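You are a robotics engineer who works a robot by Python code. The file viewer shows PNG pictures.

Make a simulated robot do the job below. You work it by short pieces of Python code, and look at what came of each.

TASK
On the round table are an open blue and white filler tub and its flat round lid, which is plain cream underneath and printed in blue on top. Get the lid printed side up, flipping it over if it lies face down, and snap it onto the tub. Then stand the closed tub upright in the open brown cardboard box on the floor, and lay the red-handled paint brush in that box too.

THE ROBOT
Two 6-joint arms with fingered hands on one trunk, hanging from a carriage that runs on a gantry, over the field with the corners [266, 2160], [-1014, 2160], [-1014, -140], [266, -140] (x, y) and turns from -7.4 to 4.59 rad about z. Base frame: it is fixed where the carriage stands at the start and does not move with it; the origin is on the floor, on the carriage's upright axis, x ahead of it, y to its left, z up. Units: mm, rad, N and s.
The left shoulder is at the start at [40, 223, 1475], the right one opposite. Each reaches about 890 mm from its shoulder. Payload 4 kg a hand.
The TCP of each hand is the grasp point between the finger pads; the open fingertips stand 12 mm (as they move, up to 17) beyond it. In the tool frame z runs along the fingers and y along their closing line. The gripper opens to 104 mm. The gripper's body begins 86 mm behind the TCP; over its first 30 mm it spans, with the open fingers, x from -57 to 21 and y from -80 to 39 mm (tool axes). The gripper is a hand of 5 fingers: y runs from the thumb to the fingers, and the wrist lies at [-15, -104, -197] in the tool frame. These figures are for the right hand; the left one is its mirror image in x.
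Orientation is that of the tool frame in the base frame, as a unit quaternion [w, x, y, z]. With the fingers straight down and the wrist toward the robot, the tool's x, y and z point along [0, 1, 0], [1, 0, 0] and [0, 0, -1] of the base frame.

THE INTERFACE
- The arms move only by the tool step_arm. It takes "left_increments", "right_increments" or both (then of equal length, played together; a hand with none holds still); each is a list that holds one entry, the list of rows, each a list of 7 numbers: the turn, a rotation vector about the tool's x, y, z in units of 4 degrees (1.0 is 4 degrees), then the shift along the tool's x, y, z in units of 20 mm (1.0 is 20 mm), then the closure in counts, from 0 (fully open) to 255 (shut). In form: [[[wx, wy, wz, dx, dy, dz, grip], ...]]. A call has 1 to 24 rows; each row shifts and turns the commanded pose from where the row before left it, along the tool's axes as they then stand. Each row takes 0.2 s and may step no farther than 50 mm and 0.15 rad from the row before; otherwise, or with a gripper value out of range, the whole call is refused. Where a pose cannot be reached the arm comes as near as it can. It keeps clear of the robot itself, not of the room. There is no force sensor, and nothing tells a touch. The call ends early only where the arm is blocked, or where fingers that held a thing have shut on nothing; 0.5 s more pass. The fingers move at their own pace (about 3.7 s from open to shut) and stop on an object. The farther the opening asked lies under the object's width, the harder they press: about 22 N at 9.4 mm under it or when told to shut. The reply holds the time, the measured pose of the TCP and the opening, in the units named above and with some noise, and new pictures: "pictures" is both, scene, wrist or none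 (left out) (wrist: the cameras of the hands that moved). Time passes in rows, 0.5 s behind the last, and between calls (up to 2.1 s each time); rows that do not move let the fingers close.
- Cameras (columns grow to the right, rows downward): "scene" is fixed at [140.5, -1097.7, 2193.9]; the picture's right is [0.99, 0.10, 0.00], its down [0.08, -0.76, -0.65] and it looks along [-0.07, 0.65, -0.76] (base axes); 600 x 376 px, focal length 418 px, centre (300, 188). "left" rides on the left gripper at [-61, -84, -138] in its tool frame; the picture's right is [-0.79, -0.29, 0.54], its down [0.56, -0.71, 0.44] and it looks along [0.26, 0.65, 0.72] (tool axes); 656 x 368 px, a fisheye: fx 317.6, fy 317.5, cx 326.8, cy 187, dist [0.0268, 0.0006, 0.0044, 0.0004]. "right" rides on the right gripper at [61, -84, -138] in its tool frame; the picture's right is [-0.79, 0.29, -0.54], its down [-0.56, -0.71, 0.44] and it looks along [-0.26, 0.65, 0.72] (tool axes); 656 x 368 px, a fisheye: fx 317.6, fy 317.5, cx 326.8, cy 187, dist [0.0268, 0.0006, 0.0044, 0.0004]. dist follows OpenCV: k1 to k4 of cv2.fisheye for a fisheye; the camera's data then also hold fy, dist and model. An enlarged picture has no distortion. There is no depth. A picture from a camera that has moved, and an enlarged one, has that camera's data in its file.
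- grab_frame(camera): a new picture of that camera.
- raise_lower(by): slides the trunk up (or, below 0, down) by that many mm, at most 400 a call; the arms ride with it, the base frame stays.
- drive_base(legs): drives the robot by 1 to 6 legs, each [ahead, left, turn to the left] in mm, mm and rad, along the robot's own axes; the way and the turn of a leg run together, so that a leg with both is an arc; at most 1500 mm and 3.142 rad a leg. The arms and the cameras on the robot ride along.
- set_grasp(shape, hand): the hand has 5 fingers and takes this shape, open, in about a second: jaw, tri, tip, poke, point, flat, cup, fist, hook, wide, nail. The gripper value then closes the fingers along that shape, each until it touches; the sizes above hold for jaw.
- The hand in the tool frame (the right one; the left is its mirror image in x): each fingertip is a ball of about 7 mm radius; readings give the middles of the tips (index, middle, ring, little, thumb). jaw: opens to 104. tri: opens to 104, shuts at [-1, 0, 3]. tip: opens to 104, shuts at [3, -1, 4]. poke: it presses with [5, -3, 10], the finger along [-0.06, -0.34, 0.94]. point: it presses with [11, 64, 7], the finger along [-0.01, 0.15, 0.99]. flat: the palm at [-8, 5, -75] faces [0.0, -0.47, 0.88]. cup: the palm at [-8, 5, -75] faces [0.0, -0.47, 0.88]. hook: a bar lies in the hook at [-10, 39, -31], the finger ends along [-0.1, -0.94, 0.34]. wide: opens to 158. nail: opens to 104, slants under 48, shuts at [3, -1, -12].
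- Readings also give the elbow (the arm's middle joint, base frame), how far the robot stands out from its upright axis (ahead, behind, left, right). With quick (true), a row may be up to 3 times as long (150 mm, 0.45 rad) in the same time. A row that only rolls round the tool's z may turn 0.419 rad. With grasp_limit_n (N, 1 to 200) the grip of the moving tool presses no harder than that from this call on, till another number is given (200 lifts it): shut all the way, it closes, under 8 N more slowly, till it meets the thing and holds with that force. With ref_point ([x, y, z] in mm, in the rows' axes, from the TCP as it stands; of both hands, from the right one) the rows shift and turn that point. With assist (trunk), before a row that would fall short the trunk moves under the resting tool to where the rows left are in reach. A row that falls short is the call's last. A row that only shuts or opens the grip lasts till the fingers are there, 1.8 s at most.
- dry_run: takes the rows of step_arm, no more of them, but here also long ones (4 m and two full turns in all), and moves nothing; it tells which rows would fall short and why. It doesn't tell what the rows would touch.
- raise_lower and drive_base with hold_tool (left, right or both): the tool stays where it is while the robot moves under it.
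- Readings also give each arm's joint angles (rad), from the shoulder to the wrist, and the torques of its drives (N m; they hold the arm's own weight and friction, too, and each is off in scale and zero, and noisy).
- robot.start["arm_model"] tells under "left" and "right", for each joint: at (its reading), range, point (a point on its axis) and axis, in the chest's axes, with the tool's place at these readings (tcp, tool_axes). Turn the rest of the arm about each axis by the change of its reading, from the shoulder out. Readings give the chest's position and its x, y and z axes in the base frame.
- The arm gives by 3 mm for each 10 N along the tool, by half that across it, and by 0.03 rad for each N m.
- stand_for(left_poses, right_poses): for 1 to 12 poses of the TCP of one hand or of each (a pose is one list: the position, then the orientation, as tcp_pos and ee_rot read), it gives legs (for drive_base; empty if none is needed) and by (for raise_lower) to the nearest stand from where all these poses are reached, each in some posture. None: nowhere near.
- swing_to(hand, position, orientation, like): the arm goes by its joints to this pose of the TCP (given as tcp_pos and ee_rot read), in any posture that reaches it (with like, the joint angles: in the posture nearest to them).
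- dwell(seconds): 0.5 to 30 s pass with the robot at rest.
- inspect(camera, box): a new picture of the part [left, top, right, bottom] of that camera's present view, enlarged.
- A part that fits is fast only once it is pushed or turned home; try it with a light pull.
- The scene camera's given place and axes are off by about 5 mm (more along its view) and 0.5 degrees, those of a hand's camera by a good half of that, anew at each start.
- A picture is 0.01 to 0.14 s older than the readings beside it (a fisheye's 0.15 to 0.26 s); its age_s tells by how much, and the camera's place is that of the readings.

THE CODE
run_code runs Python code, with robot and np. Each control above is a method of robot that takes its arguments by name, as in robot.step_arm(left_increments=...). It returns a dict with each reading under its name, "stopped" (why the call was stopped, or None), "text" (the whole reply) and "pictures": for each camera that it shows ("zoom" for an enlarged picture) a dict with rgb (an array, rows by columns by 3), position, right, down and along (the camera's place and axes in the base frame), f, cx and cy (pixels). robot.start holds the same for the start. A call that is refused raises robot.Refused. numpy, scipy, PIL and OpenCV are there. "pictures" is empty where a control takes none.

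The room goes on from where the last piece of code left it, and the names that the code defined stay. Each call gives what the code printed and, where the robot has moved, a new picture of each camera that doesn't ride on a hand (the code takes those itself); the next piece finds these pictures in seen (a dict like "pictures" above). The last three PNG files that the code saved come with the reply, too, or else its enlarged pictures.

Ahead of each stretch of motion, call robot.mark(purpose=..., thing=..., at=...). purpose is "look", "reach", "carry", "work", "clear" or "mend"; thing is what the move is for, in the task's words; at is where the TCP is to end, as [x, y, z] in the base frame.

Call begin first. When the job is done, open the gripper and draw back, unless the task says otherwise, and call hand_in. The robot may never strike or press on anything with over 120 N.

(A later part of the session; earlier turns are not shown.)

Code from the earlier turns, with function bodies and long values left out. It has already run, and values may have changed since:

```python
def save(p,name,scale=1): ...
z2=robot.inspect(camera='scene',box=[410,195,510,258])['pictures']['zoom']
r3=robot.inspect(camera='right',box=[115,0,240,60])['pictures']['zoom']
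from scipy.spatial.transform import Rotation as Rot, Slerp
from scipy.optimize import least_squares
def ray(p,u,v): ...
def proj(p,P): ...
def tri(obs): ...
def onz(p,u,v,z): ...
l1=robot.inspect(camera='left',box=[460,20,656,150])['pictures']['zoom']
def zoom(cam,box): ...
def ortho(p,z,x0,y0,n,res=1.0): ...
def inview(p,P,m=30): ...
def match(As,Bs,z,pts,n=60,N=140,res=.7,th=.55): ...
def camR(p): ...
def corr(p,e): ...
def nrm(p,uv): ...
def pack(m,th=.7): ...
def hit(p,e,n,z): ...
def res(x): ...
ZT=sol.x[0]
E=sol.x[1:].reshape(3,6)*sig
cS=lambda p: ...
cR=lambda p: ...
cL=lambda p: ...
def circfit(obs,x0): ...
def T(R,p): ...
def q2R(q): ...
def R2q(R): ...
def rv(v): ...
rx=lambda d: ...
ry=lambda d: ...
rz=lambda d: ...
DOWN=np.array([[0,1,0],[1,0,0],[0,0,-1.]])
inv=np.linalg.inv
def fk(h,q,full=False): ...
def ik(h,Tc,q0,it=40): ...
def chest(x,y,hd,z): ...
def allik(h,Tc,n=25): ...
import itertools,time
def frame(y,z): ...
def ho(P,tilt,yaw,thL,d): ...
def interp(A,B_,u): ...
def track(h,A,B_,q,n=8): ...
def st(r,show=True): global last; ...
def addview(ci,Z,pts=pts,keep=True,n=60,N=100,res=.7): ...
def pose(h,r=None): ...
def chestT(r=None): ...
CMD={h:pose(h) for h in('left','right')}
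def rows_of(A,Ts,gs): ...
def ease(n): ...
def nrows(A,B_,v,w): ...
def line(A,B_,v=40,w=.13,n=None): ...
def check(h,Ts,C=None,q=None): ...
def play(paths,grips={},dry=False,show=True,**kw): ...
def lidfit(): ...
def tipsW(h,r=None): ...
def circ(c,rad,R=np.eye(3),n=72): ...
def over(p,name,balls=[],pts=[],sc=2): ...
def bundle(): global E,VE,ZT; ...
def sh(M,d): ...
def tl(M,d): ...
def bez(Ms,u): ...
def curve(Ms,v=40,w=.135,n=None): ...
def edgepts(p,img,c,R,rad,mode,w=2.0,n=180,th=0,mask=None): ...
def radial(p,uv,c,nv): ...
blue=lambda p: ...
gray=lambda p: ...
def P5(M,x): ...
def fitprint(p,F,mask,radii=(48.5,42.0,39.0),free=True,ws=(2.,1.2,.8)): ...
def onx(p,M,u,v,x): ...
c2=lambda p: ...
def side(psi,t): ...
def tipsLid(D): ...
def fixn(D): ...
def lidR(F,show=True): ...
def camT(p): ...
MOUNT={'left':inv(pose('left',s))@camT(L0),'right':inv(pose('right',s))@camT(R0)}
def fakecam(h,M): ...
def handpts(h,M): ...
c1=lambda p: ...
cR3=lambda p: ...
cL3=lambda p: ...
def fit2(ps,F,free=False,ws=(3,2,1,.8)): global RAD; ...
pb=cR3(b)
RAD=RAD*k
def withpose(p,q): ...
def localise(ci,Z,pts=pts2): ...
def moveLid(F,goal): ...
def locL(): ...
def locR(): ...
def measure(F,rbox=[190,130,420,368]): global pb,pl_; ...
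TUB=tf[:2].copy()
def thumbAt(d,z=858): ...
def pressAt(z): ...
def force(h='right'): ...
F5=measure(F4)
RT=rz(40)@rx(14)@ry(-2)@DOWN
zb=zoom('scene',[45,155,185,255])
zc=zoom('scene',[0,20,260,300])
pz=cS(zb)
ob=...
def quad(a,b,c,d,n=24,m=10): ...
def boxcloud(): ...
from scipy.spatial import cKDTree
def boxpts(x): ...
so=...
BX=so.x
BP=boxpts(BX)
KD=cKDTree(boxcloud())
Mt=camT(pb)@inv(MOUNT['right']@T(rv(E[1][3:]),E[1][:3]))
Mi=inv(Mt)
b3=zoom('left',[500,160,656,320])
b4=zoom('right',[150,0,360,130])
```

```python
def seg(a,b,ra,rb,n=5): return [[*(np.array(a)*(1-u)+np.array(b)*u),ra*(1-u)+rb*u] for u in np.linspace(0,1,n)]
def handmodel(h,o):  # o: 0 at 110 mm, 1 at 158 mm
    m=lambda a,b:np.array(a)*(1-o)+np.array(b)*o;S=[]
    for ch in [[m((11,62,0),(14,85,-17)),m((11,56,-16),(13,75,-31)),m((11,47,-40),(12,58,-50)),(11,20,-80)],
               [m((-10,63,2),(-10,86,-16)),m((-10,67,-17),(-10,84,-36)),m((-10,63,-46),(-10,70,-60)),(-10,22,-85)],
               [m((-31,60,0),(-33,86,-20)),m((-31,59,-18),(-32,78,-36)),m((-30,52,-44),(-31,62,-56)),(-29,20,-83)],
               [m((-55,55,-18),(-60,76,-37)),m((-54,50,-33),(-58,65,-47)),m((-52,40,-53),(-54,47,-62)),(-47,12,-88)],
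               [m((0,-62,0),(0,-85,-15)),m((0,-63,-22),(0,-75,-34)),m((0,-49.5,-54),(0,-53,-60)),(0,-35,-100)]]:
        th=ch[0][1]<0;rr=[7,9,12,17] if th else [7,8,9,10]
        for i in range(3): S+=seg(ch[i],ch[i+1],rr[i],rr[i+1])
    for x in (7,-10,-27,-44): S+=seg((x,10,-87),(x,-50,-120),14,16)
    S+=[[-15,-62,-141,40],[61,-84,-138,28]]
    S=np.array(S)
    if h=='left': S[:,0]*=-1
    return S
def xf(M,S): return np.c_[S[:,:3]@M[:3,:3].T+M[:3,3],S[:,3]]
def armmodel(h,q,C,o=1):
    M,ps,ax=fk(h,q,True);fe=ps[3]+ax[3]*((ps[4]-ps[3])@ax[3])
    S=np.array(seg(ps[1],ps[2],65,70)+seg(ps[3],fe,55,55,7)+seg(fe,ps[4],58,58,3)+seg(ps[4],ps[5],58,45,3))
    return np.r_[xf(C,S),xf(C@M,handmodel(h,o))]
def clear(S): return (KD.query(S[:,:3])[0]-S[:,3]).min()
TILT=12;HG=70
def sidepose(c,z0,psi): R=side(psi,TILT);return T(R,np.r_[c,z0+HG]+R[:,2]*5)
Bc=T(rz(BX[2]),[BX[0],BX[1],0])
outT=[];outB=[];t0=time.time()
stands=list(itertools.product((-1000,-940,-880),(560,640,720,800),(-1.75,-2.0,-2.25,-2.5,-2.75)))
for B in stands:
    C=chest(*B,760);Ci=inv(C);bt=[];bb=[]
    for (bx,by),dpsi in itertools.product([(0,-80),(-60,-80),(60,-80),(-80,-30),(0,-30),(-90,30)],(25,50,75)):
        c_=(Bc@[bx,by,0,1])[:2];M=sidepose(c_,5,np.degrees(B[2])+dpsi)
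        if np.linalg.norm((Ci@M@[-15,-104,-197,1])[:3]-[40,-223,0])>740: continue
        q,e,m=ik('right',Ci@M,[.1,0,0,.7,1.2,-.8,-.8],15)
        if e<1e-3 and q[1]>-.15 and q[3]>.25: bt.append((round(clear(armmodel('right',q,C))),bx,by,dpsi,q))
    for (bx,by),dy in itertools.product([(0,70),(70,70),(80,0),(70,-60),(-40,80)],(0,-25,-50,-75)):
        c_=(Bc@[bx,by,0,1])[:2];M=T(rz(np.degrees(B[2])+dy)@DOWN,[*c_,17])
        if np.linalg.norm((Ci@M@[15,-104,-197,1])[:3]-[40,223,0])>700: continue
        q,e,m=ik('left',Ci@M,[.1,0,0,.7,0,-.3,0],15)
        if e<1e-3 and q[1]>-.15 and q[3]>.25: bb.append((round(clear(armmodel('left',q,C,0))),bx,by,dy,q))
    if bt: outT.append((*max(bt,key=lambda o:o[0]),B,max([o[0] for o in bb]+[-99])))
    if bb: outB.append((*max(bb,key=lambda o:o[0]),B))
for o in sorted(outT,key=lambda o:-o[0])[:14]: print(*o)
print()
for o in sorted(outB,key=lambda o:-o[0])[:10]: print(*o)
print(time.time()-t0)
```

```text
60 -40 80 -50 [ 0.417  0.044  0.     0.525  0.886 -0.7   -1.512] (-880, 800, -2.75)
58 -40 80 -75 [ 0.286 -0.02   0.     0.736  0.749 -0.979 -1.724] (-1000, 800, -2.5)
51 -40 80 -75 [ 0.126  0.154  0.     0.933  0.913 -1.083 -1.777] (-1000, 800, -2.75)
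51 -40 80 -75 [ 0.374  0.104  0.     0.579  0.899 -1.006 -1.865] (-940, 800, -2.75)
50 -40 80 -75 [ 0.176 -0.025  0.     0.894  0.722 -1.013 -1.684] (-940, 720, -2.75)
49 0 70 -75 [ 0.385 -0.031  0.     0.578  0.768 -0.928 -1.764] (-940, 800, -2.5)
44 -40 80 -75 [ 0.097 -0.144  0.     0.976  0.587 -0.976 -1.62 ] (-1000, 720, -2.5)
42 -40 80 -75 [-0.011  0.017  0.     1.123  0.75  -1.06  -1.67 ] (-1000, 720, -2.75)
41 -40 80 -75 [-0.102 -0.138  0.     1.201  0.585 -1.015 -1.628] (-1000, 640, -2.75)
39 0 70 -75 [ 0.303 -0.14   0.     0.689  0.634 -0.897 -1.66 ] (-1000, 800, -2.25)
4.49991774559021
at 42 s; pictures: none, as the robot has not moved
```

```python
for TILT,HG in [(12,70),(18,68)]:
    outT=[]
    for B in itertools.product((-1005,-960),(420,480,540,600),(-1.6,-1.85,-2.1,-2.35)):
        C=chest(*B,752);Ci=inv(C);bt=[]
        for (bx,by),dpsi in itertools.product([(0,-90),(-80,-80),(80,-80),(-40,-90),(40,-90),(-90,-30)],(20,35,50,65,80)):
            c_=(Bc@[bx,by,0,1])[:2];M=sidepose(c_,5,np.degrees(B[2])+dpsi)
            if np.linalg.norm((Ci@M@[-15,-104,-197,1])[:3]-[40,-223,0])>690: continue
            q,e,m=ik('right',Ci@M,[-.1,0,0,.5,2.4,-1.2,-1.3],25)
            if e<1e-3 and q[1]>-.12 and q[3]>.2: bt.append((round(clear(armmodel('right',q,C))),bx,by,dpsi,q,B))
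            q,e,m=ik('right',Ci@M,[-.1,0,0,.5,-.3,1.2,1.6],25)
            if e<1e-3 and q[1]>-.12 and q[3]>.2: bt.append((round(clear(armmodel('right',q,C))),bx,by,dpsi,q,B))
        outT+=bt
    print(TILT,len(outT))
    for sgn in (-1,1):
        for o in sorted([o for o in outT if o[4][5]*sgn>0],key=lambda o:-o[0])[:10]: print(*o)
```

```text
12 279
35 80 -80 80 [-0.336  0.114  0.     0.676  2.377 -1.223 -1.383] (-1005, 420, -1.6)
35 80 -80 80 [-0.263  0.109  0.     0.721  2.333 -1.141 -1.292] (-1005, 480, -1.6)
35 80 -80 80 [-0.147  0.102  0.     0.674  2.294 -1.097 -1.234] (-1005, 540, -1.6)
35 80 -80 80 [ 0.058  0.095  0.     0.435  2.284 -1.123 -1.26 ] (-1005, 600, -1.6)
35 80 -80 80 [-0.303  0.185  0.     0.604  2.41  -1.293 -1.365] (-960, 420, -1.6)
35 80 -80 80 [-0.234  0.181  0.     0.657  2.369 -1.207 -1.275] (-960, 480, -1.6)
35 80 -80 80 [-0.112  0.173  0.     0.6    2.327 -1.168 -1.222] (-960, 540, -1.6)
34 40 -90 80 [-0.29   0.111  0.     0.717  2.346 -1.161 -1.316] (-1005, 420, -1.85)
34 40 -90 80 [-0.195  0.08   0.     0.71   2.294 -1.09  -1.258] (-1005, 480, -1.85)
34 40 -90 80 [-0.047  0.05   0.     0.588  2.265 -1.06  -1.25 ] (-1005, 540, -1.85)
25 -40 -90 20 [-0.308 -0.115  0.     0.397  0.293  1.351  1.311] (-960, 420, -1.6)
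24 -40 -90 35 [-0.282 -0.106  0.     0.464  0.035  1.226  1.334] (-960, 420, -1.85)
23 -40 -90 50 [-0.196 -0.109  0.     0.408 -0.233  1.174  1.387] (-960, 420, -2.1)
22 80 -80 80 [-0.242 -0.03   0.     0.207 -0.739  1.41   1.398] (-1005, 420, -1.6)
20 80 -80 80 [-0.181 -0.032  0.     0.272 -0.755  1.316  1.483] (-1005, 480, -1.6)
16 40 -90 80 [-0.208 -0.031  0.     0.271 -0.751  1.337  1.464] (-1005, 420, -1.85)
15 40 -90 65 [-0.254 -0.11   0.     0.285 -0.491  1.328  1.362] (-1005, 420, -1.85)
15 0 -90 65 [-0.176  0.009  0.     0.259 -0.486  1.335  1.49 ] (-1005, 480, -1.6)
15 -80 -80 20 [-0.299 -0.052  0.     0.374  0.304  1.348  1.373] (-960, 420, -1.6)
15 -80 -80 20 [-0.294 -0.055  0.     0.559  0.323  1.168  1.309] (-960, 480, -1.6)
18 596
36 40 -90 80 [-0.396  0.106  0.     0.95   2.278 -0.987 -1.269] (-1005, 420, -1.85)
36 40 -90 80 [-0.301  0.071  0.     0.95   2.197 -0.918 -1.188] (-1005, 480, -1.85)
36 40 -90 80 [-0.178  0.037  0.     0.885  2.134 -0.872 -1.137] (-1005, 540, -1.85)
36 40 -90 80 [-0.011  0.008  0.     0.72   2.118 -0.856 -1.148] (-1005, 600, -1.85)
36 40 -90 80 [-0.363  0.181  0.     0.912  2.317 -1.026 -1.235] (-960, 420, -1.85)
36 40 -90 80 [-0.267  0.146  0.     0.913  2.236 -0.958 -1.155] (-960, 480, -1.85)
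36 40 -90 80 [-0.142  0.11   0.     0.845  2.169 -0.916 -1.107] (-960, 540, -1.85)
36 40 -90 80 [ 0.033  0.078  0.     0.663  2.145 -0.909 -1.123] (-960, 600, -1.85)
35 40 -90 65 [-0.46   0.125  0.     0.825  2.646 -1.042 -1.486] (-1005, 420, -1.6)
35 40 -90 65 [-0.389  0.121  0.     0.882  2.594 -0.934 -1.406] (-1005, 480, -1.6)
28 -40 -90 35 [-0.408 -0.116  0.     0.74   0.046  0.995  1.252] (-960, 420, -1.85)
25 40 -90 80 [-0.368  0.025  0.     0.527 -0.754  1.219  1.507] (-1005, 420, -1.6)
25 40 -90 80 [-0.276  0.024  0.     0.529 -0.783  1.152  1.578] (-1005, 480, -1.6)
25 40 -90 80 [ 0.041  0.019  0.     0.246 -0.802  1.126  1.603] (-1005, 600, -1.6)
25 40 -90 80 [-0.33   0.096  0.     0.45  -0.729  1.291  1.529] (-960, 420, -1.6)
25 40 -90 80 [-0.239  0.095  0.     0.453 -0.759  1.225  1.598] (-960, 480, -1.6)
25 40 -90 80 [-0.104  0.093  0.     0.362 -0.784  1.194  1.633] (-960, 540, -1.6)
23 40 -90 80 [-0.149  0.022  0.     0.456 -0.804  1.114  1.62 ] (-1005, 540, -1.6)
22 80 -80 80 [-0.402 -0.036  0.     0.542 -0.766  1.197  1.452] (-1005, 420, -1.6)
22 80 -80 80 [-0.383  0.037  0.     0.505 -0.742  1.253  1.489] (-960, 420, -1.6)
at 42 s; pictures: none, as the robot has not moved
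```

```python
TILT=15;HG=69
c1=lambda p:corr(p,E[1]+VE[0]);c2=lambda p:corr(p,E[2]+VE[1])
hole=tri([(cS(z2),383,261),(c1(r3),1072/2,718/2),(c2(l1),1036/2,494/2)])[0]
ra=tri([(cS(z2),269.5,150),(c1(r3),598/2,545/2),(c2(l1),987/2,741/2)])[0];rb=tri([(cS(z2),249,165),(c1(r3),613/2,611/2),(c2(l1),1111/2,731/2)])[0]
riv=(ra+rb)/2;bd=(hole-riv)*[1,1,0];bd/=np.linalg.norm(bd);byaw=np.degrees(np.arctan2(bd[1],bd[0]))+90;print(riv,byaw)
BG=riv-bd*6;BG[2]=ZT+11;RB=rz(byaw)@DOWN
def sidepose(c,z0,psi,deep=3): R=side(psi,TILT);return T(R,np.r_[c,z0+HG]+R[:,2]*[1,1,0]*deep)
def tubdist(S,c=None,z0=None):
    c=TUB if c is None else c;z0=ZT if z0 is None else z0
    r=np.linalg.norm(S[:,:2]-c,axis=1);h=S[:,2]-z0
    def bx(dr,dh): return np.hypot(np.maximum(dr,0),np.maximum(dh,0))+np.minimum(np.maximum(dr,dh),0)
    return np.minimum(bx(r-(48.3+6.3*np.clip(h,0,107)/107),h-107),bx(r-57.5,abs(h-106.5)-4.8))-S[:,3]
for z in (1356,1320,1290):
    Ci=inv(chest(0,0,-.401,z));print(z,ik('left',Ci@T(RB,BG),[.6,-.2,0,.6,-.8,-1,1.4])[:2],ik('left',Ci@T(RB,BG+[0,0,50]),[.6,-.2,0,.6,-.8,-1,1.4])[:2])
    for psi in (60,75,90,105): print('   ',psi,ik('right',Ci@sidepose(TUB,ZT,psi),[0,0,0,1.4,1.5,-1,-.3])[:2],np.degrees(Rot.from_matrix(side(psi,TILT).T@RT).magnitude()))
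print(tubdist(xf(sidepose(TUB,ZT,80),handmodel('right',0))).round())
```

```text
[656.615  -0.451 764.487] 43.50697410384598
1356 (array([ 0.63 , -0.151,  0.   ,  0.42 , -0.892, -1.022,  1.713]), np.float64(7.395871249093337e-05)) (array([ 0.539, -0.174,  0.   ,  0.759, -0.825, -1.194,  1.509]), np.float64(1.2167440125898404e-05))
    60 (array([-0.066,  0.082,  0.   ,  1.425,  1.571, -0.779, -0.252]), np.float64(2.1640622407627345e-06)) 89.08765436163247
    75 (array([ 0.095,  0.127,  0.   ,  1.234,  1.593, -1.061, -0.319]), np.float64(6.302867000333339e-06)) 79.32699308903823
    90 (array([ 0.31 ,  0.13 ,  0.   ,  0.938,  1.556, -1.337, -0.442]), np.float64(6.8987588655858335e-06)) 71.07662596894322
    105 (array([ 0.501,  0.104,  0.   ,  0.68 ,  1.439, -1.567, -0.556]), np.float64(0.037442194932539294)) 64.92891288088705
1320 (array([ 0.555, -0.168,  0.   ,  0.684, -0.837, -1.152,  1.555]), np.float64(8.901292859138461e-06)) (array([ 0.516, -0.188,  0.   ,  0.917, -0.806, -1.291,  1.41 ]), np.float64(2.3824737298469257e-05))
    60 (array([-0.115,  0.073,  0.   ,  1.595,  1.44 , -0.783, -0.079]), np.float64(1.5645991535125045e-06)) 89.08765436163247
    75 (array([ 0.038,  0.132,  0.   ,  1.425,  1.524, -1.057, -0.165]), np.float64(2.9287746902158593e-06)) 79.32699308903823
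    90 (array([ 0.226,  0.141,  0.   ,  1.185,  1.531, -1.337, -0.273]), np.float64(4.6136380638742314e-05)) 71.07662596894322
    105 (array([ 0.475,  0.112,  0.   ,  0.81 ,  1.452, -1.589, -0.452]), np.float64(9.838994900883364e-05)) 64.92891288088705
1290 (array([ 0.526, -0.18 ,  0.   ,  0.835, -0.815, -1.238,  1.462]), np.float64(2.2129690408898357e-05)) (array([ 0.512, -0.199,  0.   ,  1.022, -0.799, -1.365,  1.339]), np.float64(6.127840767256886e-05))
    60 (array([-0.144,  0.065,  0.   ,  1.717,  1.34 , -0.799,  0.051]), np.float64(7.496375483601857e-06)) 89.08765436163247
    75 (array([ 0.005,  0.137,  0.   ,  1.559,  1.473, -1.06 , -0.049]), np.float64(7.147583560510042e-06)) 79.32699308903823
    90 (array([ 0.183,  0.151,  0.   ,  1.341,  1.515, -1.339, -0.156]), np.float64(4.470376088083287e-05)) 71.07662596894322
    105 (array([ 0.396,  0.123,  0.   ,  1.043,  1.471, -1.605, -0.299]), np.float64(1.0311619871956351e-05)) 64.92891288088705
[ 2.  0. -2. -3. -4. -4. -6. -6. -6. -5. -5. -4. -2.  1.  7.  4.  5.  6.  7.  9.  9. 10. 11. 13. 15. 15. 13. 14. 17. 22.  3.  3.  3.  3.  4.  4.  5.  6.  8.
 10. 10. 11. 14. 19. 25.  6.  6.  6.  7.  8.  8.  9. 11. 12. 14. 14. 18. 22. 28. 34.  3.  2.  2.  3.  4.  4.  3.  2.  3.  5.  5.  9. 14. 19. 26.  9. 15. 25.
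 36. 48. 17. 24. 32. 42. 53. 23. 29. 39. 49. 61. 28. 35. 44. 55. 66. 54. 71.]
at 42 s; pictures: none, as the robot has not moved
```

```python
SG=tl(sidepose(TUB,ZT,75,1),[0,1.5,0])
c=sh(CMD['right'],[0,0,-3])
p=curve([c,tl(interp(c,SG,.25),[0,0,-32]),tl(interp(c,SG,.9),[5,0,-45]),SG],v=14,w=.125);check('right',p)
HM=handmodel('right',1)
cl=[tubdist(xf(M,HM)).min() for M in p];print(np.round(cl),[round((xf(M,HM)[:,2]-HM[:,3]).min()-ZT) for M in p])
d=play({'right':[c,c]+p},{'right':[90,0]},dry=True)
if 'every row' in d['text'] and min(cl[:-2])>3 and min(cl)>1:
    robot.mark(purpose='reach',thing='tub',at=[float(x) for x in SG[:3,3].round()])
    r=play({'right':[c,c]+p},{'right':[90,0]},grasp_limit_n=200);print(tipsW('right')-[*TUB,ZT])
    pl_=withpose(zoom('left',[410,190,610,368]),locL());F7=fit2([pl_],F5);over(pl_,'b3.png',tipsW('right'),[circ([*TUB,ZT],48.3)])
    save(robot.grab_frame(camera='right')['pictures']['right'],'r.png',2)
    save(zoom('scene',[350,230,450,310]),'a3.png',2)
```

```text
right rows 14 margin 0.248 err 0.0 [ 0.099  0.129  0.     1.228  1.596 -1.062 -0.322]
[23. 24. 26. 26. 25. 24. 24. 25. 23. 19. 16. 12.  7.  5.] [113, 113, 111, 108, 105, 101, 93, 82, 70, 57, 43, 26, 17, 14]
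every row is in reach
right fingertips at the last pose, as now bent (base frame): [[450.0, -268.0, 830.0], [451.0, -275.0, 810.0], [445.0, -279.0, 790.0], [433.0, -301.0, 771.0], [329.0, -240.0, 820.0]]
right pos [ 389.  -256.4  819.6] err [-0.189 -0.02  -0.184] rot err deg [ 0.073 -0.187  0.004] open 156.4 
 tips [[14.6, 85.2, -16.6], [-9.7, 86.5, -15.8], [-33.8, 84.9, -18.9], [-60.2, 78.4, -39.2], [0.1, -85.5, -15.0]] 
 q [0.103, 0.129, 0.0, 1.223, 1.599, -1.066, -0.328] tau [11.23, 2.33, -0.24, 6.46, 0.8, -0.1, -0.09]
stopped None t 47.4 chest [0.5, -0.8, 1356.3] ["right joints allow a turn about the tool's z of: [2.443, -0.524]"]
[[ 80.576 -33.383  87.43 ]
 [ 80.482 -39.018  63.744]
 [ 76.621 -47.493  41.244]
 [ 63.567 -71.326  20.924]
 [-84.834   8.673  72.523]]
276 [-2.601  1.667  0.   ] [1.602 0.934 0.   ]
loc [ 1.292 -0.193 -0.279  0.512 -0.623  0.674] 0.03813974705644796
[109, 93, 6] res 0.074 [48.282 42.15  39.033] lid [ 387.741 -256.683  860.536] n [ 0.    -0.002 -1.   ] off [0.251 0.241 2.418]
at 47 s; pictures: scene, b3.png, r.png, a3.png
```

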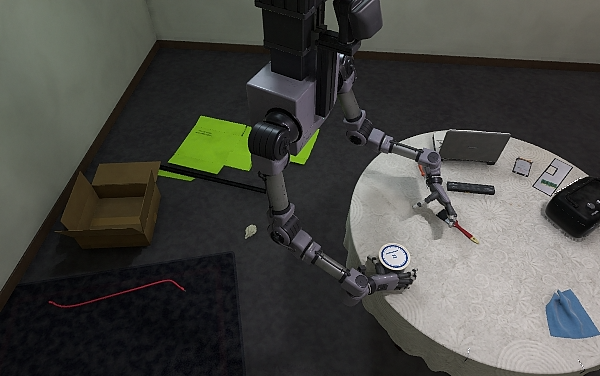

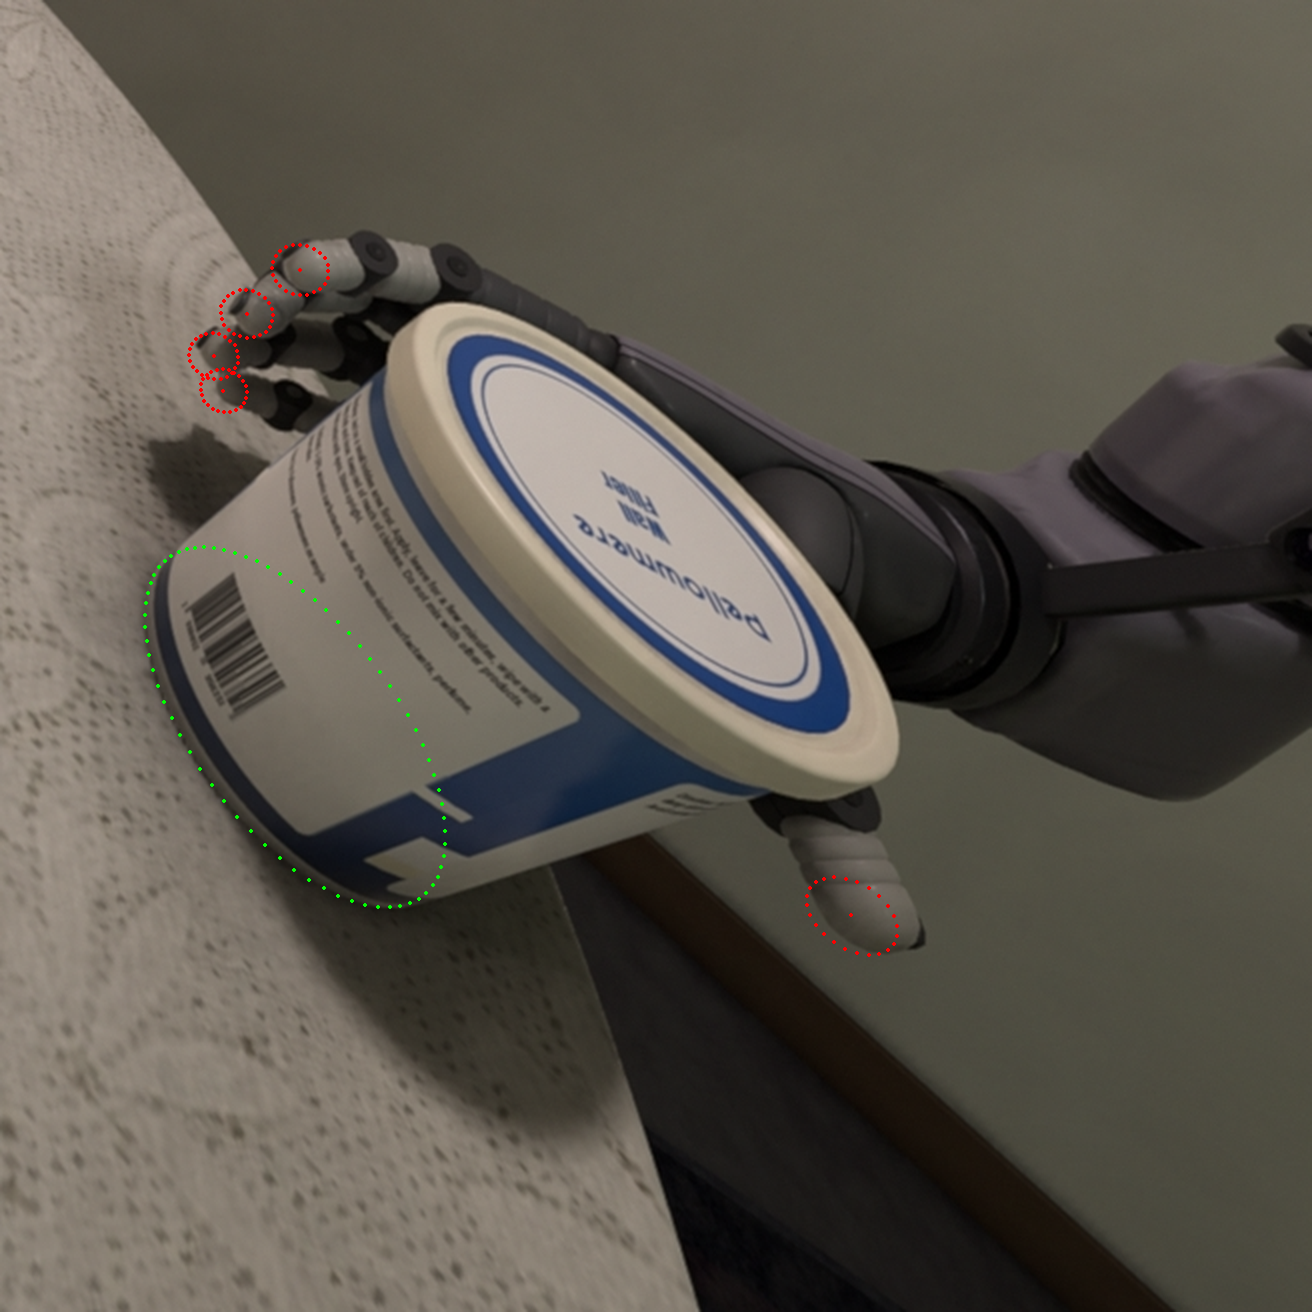

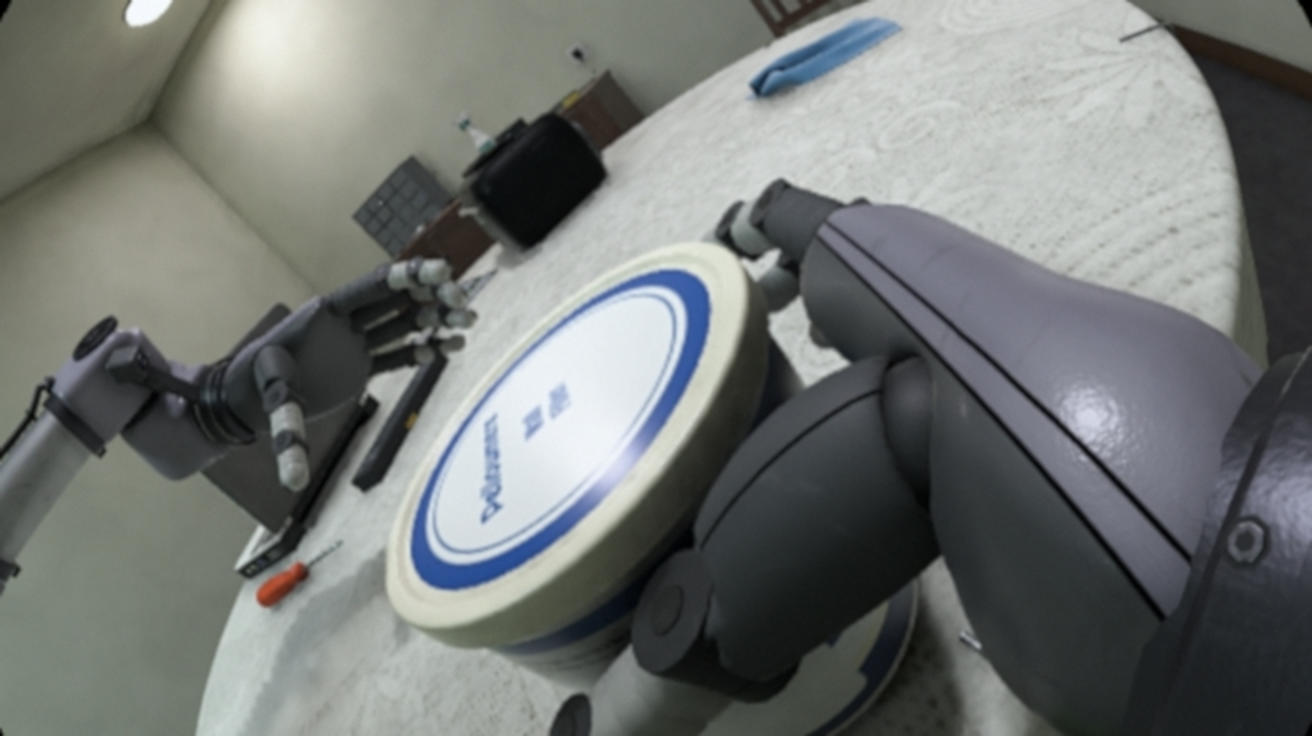

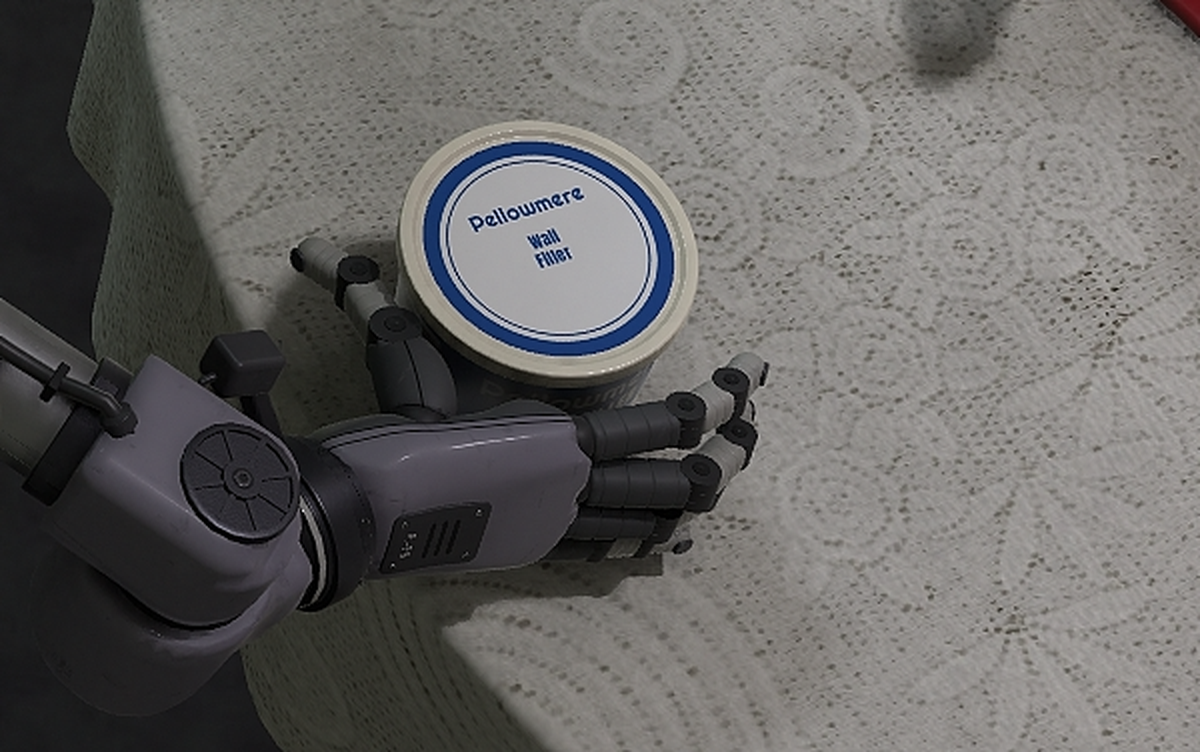

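```python
tau0=np.array(last['right_joint torques'])
r=play({'right':[SG,SG]},{'right':[130,130]});print(tipsW('right')-[*TUB,ZT],force())
pl_=withpose(zoom('left',[410,190,610,368]),locL());a3=cS(zoom('scene',[360,230,435,300]));F7=fit2([pl_,a3],F5,ws=(5,3,2,1));over(pl_,'b3.png',tipsW('right'),[circ([*TUB,ZT],48.3)])
save(robot.grab_frame(camera='right')['pictures']['right'],'r.png',2)
save(a3,'a3.png',2)
```

```text
right pos [ 389.1 -257.4  819.7] err [-0.089 -1.02  -0.084] rot err deg [-0.165 -0.37   0.165] open 99.1 
 tips [[10.8, 55.1, 4.2], [-10.1, 49.5, 3.6], [-30.2, 47.6, 1.5], [-53.2, 46.6, -14.8], [-0.5, -68.9, -1.7]] 
 q [0.103, 0.129, 0.0, 1.225, 1.599, -1.066, -0.328] tau [9.17, 1.92, -0.16, 4.86, 0.36, -0.73, -0.17]
stopped None t 49.6 chest [0.8, -1.1, 1356.3] ["right joints allow a turn about the tool's z of: [2.443, -0.524]"]
[[ 56.566  -7.932  78.637]
 [ 49.748 -12.345  58.573]
 [ 46.182 -18.903  39.697]
 [ 39.776 -39.673  21.717]
 [-65.446  15.452  68.394]] [-1.912  1.421 -2.914]
282 [-2.462  1.559  0.   ] [1.592 0.901 0.   ]
loc [ 1.255 -0.122 -0.282  0.518 -0.606  0.677] 0.039959181258126364
[132, 117, 12, 180, 180, 15] res 0.099 [48.282 42.15  39.033] lid [ 383.732 -251.727  859.802] n [-0.  0. -1.] off [-3.759  5.197  1.684]
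at 50 s; pictures: scene, b3.png, r.png, a3.png
```

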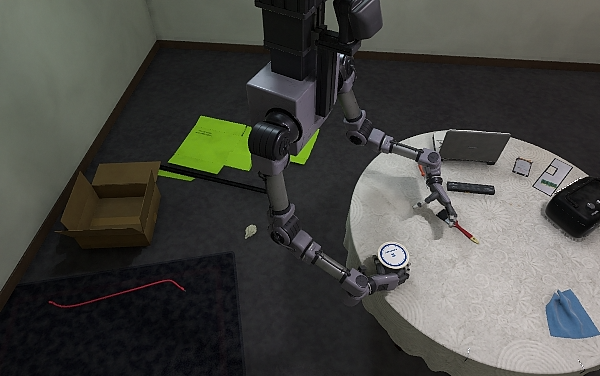

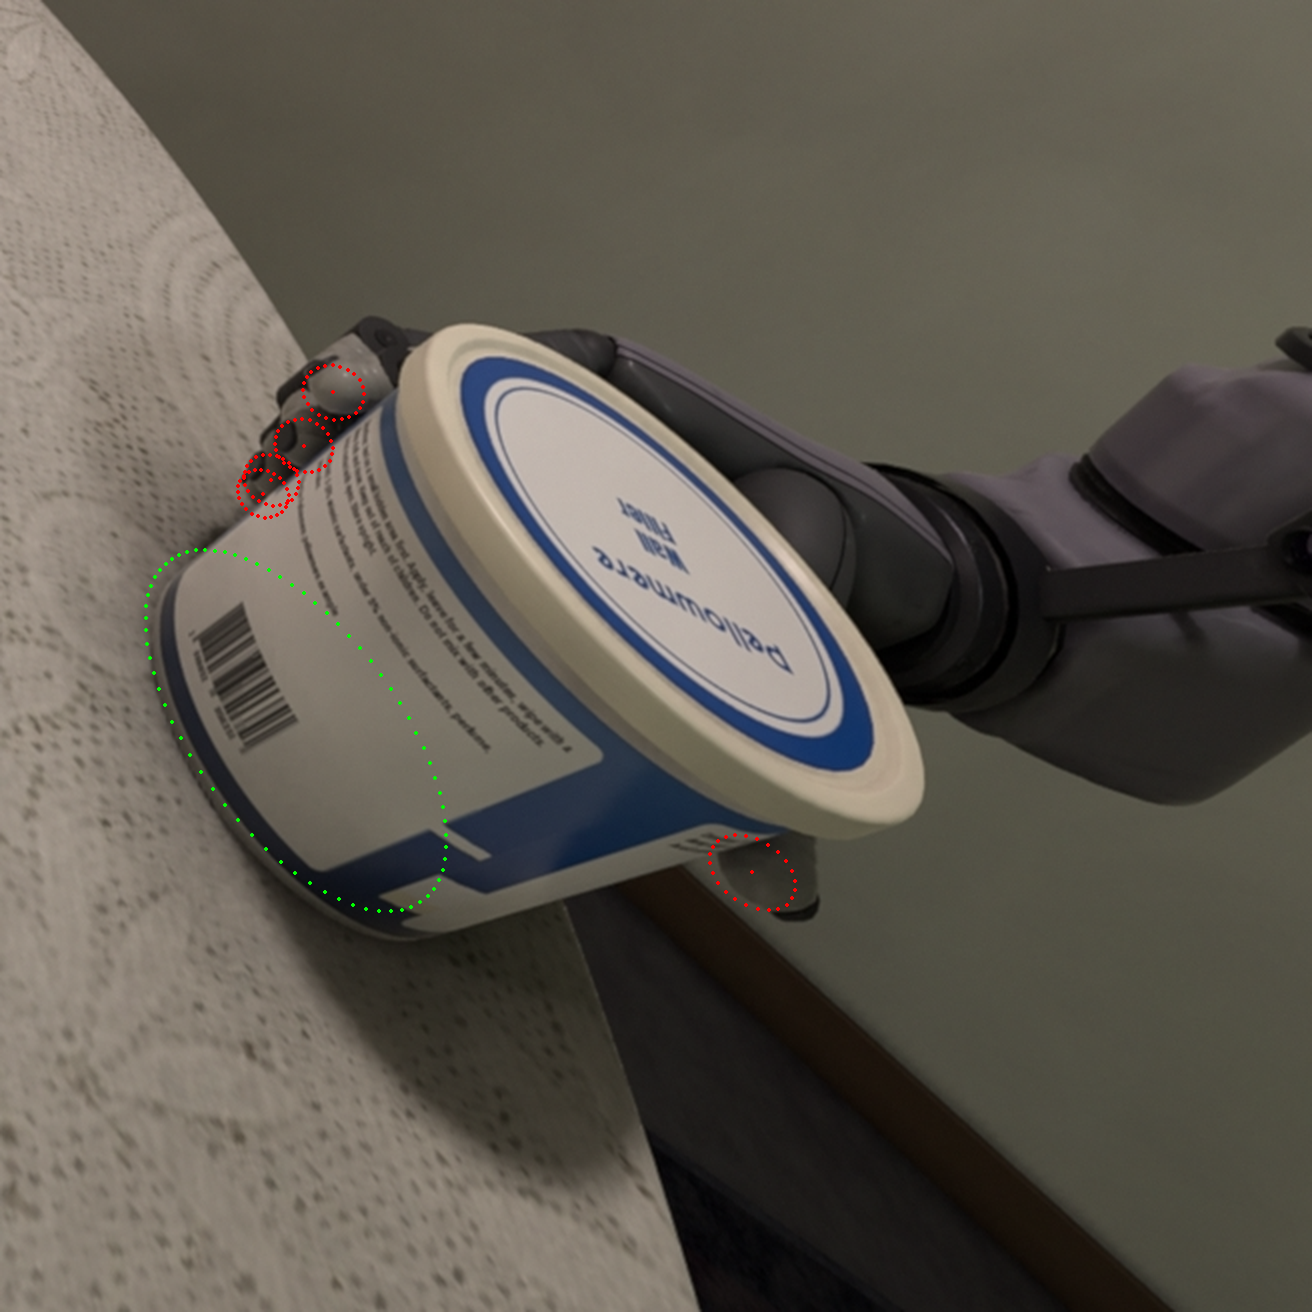

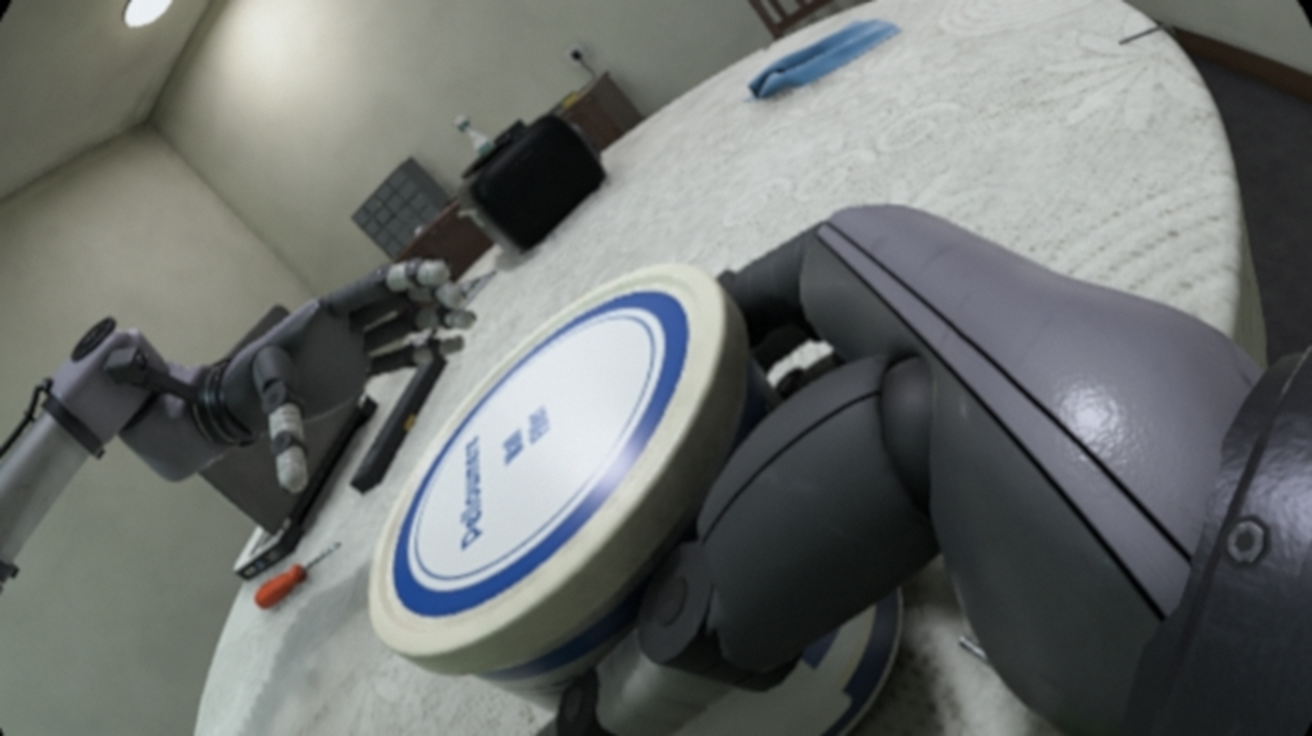

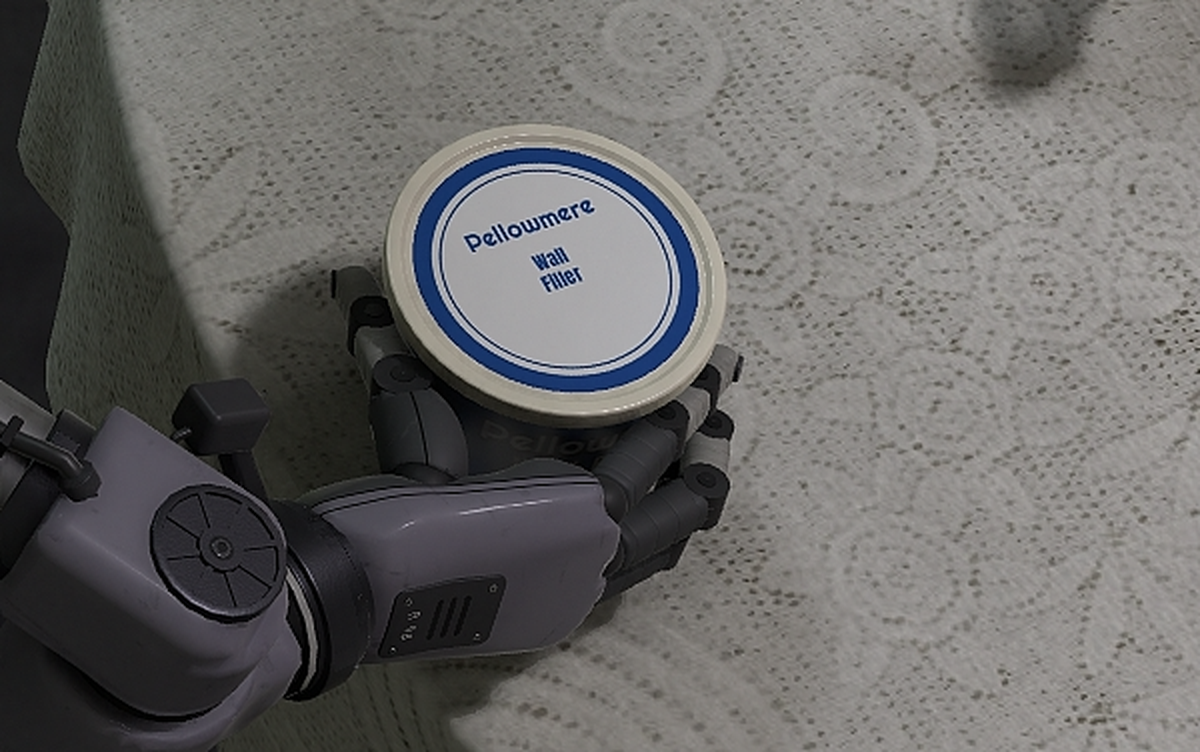

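```python
def tubR(D,show=True):
    MR=pose('right');pa=cR(zoom('right',[170,120,400,368]))
    F=fit2([pa],MR@D,ws=(5,3,2,1));F=T(frame((MR@D)[:3,1],F[:3,2]*-np.sign(F[2,2])),F[:3,3]);D=inv(MR)@F;print('lid in R',D[:3,3],D[:3,2])
    if show: over(pa,'b2.png',[],[circ(F[:3,3],RAD[0],F[:3,:3])])
    return D
DT0=tubR(inv(pose('right'))@T(frame([0,1,0],[0,0,-1]),F7[:3,3]),False)
Up=sh(SG,[0,0,20])
robot.mark(purpose='carry',thing='tub',at=[float(x) for x in Up[:3,3].round()])
r=play({'right':line(SG,Up,v=7)});print(force())
DT=tubR(DT0)
pl_=withpose(zoom('left',[410,190,610,368]),locL());over(pl_,'b3.png',[],[circ([*F7[:2,3],ZT],48.3)])
```

```text
[160, 147, 88] res 0.073 [48.282 42.15  39.033] lid [ 383.658 -250.578  859.346] n [ 0.002  0.002 -1.   ] off [-3.833  6.347  1.228]
lid in R [39.682 -6.731 -5.294] [-0.965 -0.006  0.263]
right pos [ 387.6 -253.5  839.2] err [-1.589  2.88  -0.584] rot err deg [-0.153 -0.157  0.008] open 94.9 
 tips [[9.7, 48.3, 3.6], [-10.7, 47.6, 4.0], [-29.7, 45.1, 0.3], [-52.0, 42.7, -11.5], [1.2, -63.9, -0.1]] 
 q [0.065, 0.127, 0.0, 1.337, 1.553, -1.059, -0.241] tau [13.44, 0.9, -0.27, 9.37, 2.41, -0.22, 0.28]
stopped None t 50.9 chest [0.2, -0.7, 1356.3] ["right joints allow a turn about the tool's z of: [2.269, -0.698]"]
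[-1.598  0.484  7.918]
[7, 11, 6] res 0.232 [48.282 42.15  39.033] lid [ 360.672 -255.875  903.701] n [ 0.065  0.455 -0.888] off [-26.819   1.049  45.583]
lid in R [ 59.94  -25.181 -25.772] [-0.739 -0.057  0.672]
285 [-2.65   1.438  0.   ] [1.636 0.899 0.   ]
loc [ 1.092 -0.223 -0.312  0.489 -0.625  0.721] 0.038164524388946575
at 51 s; pictures: scene, b2.png, b3.png
```

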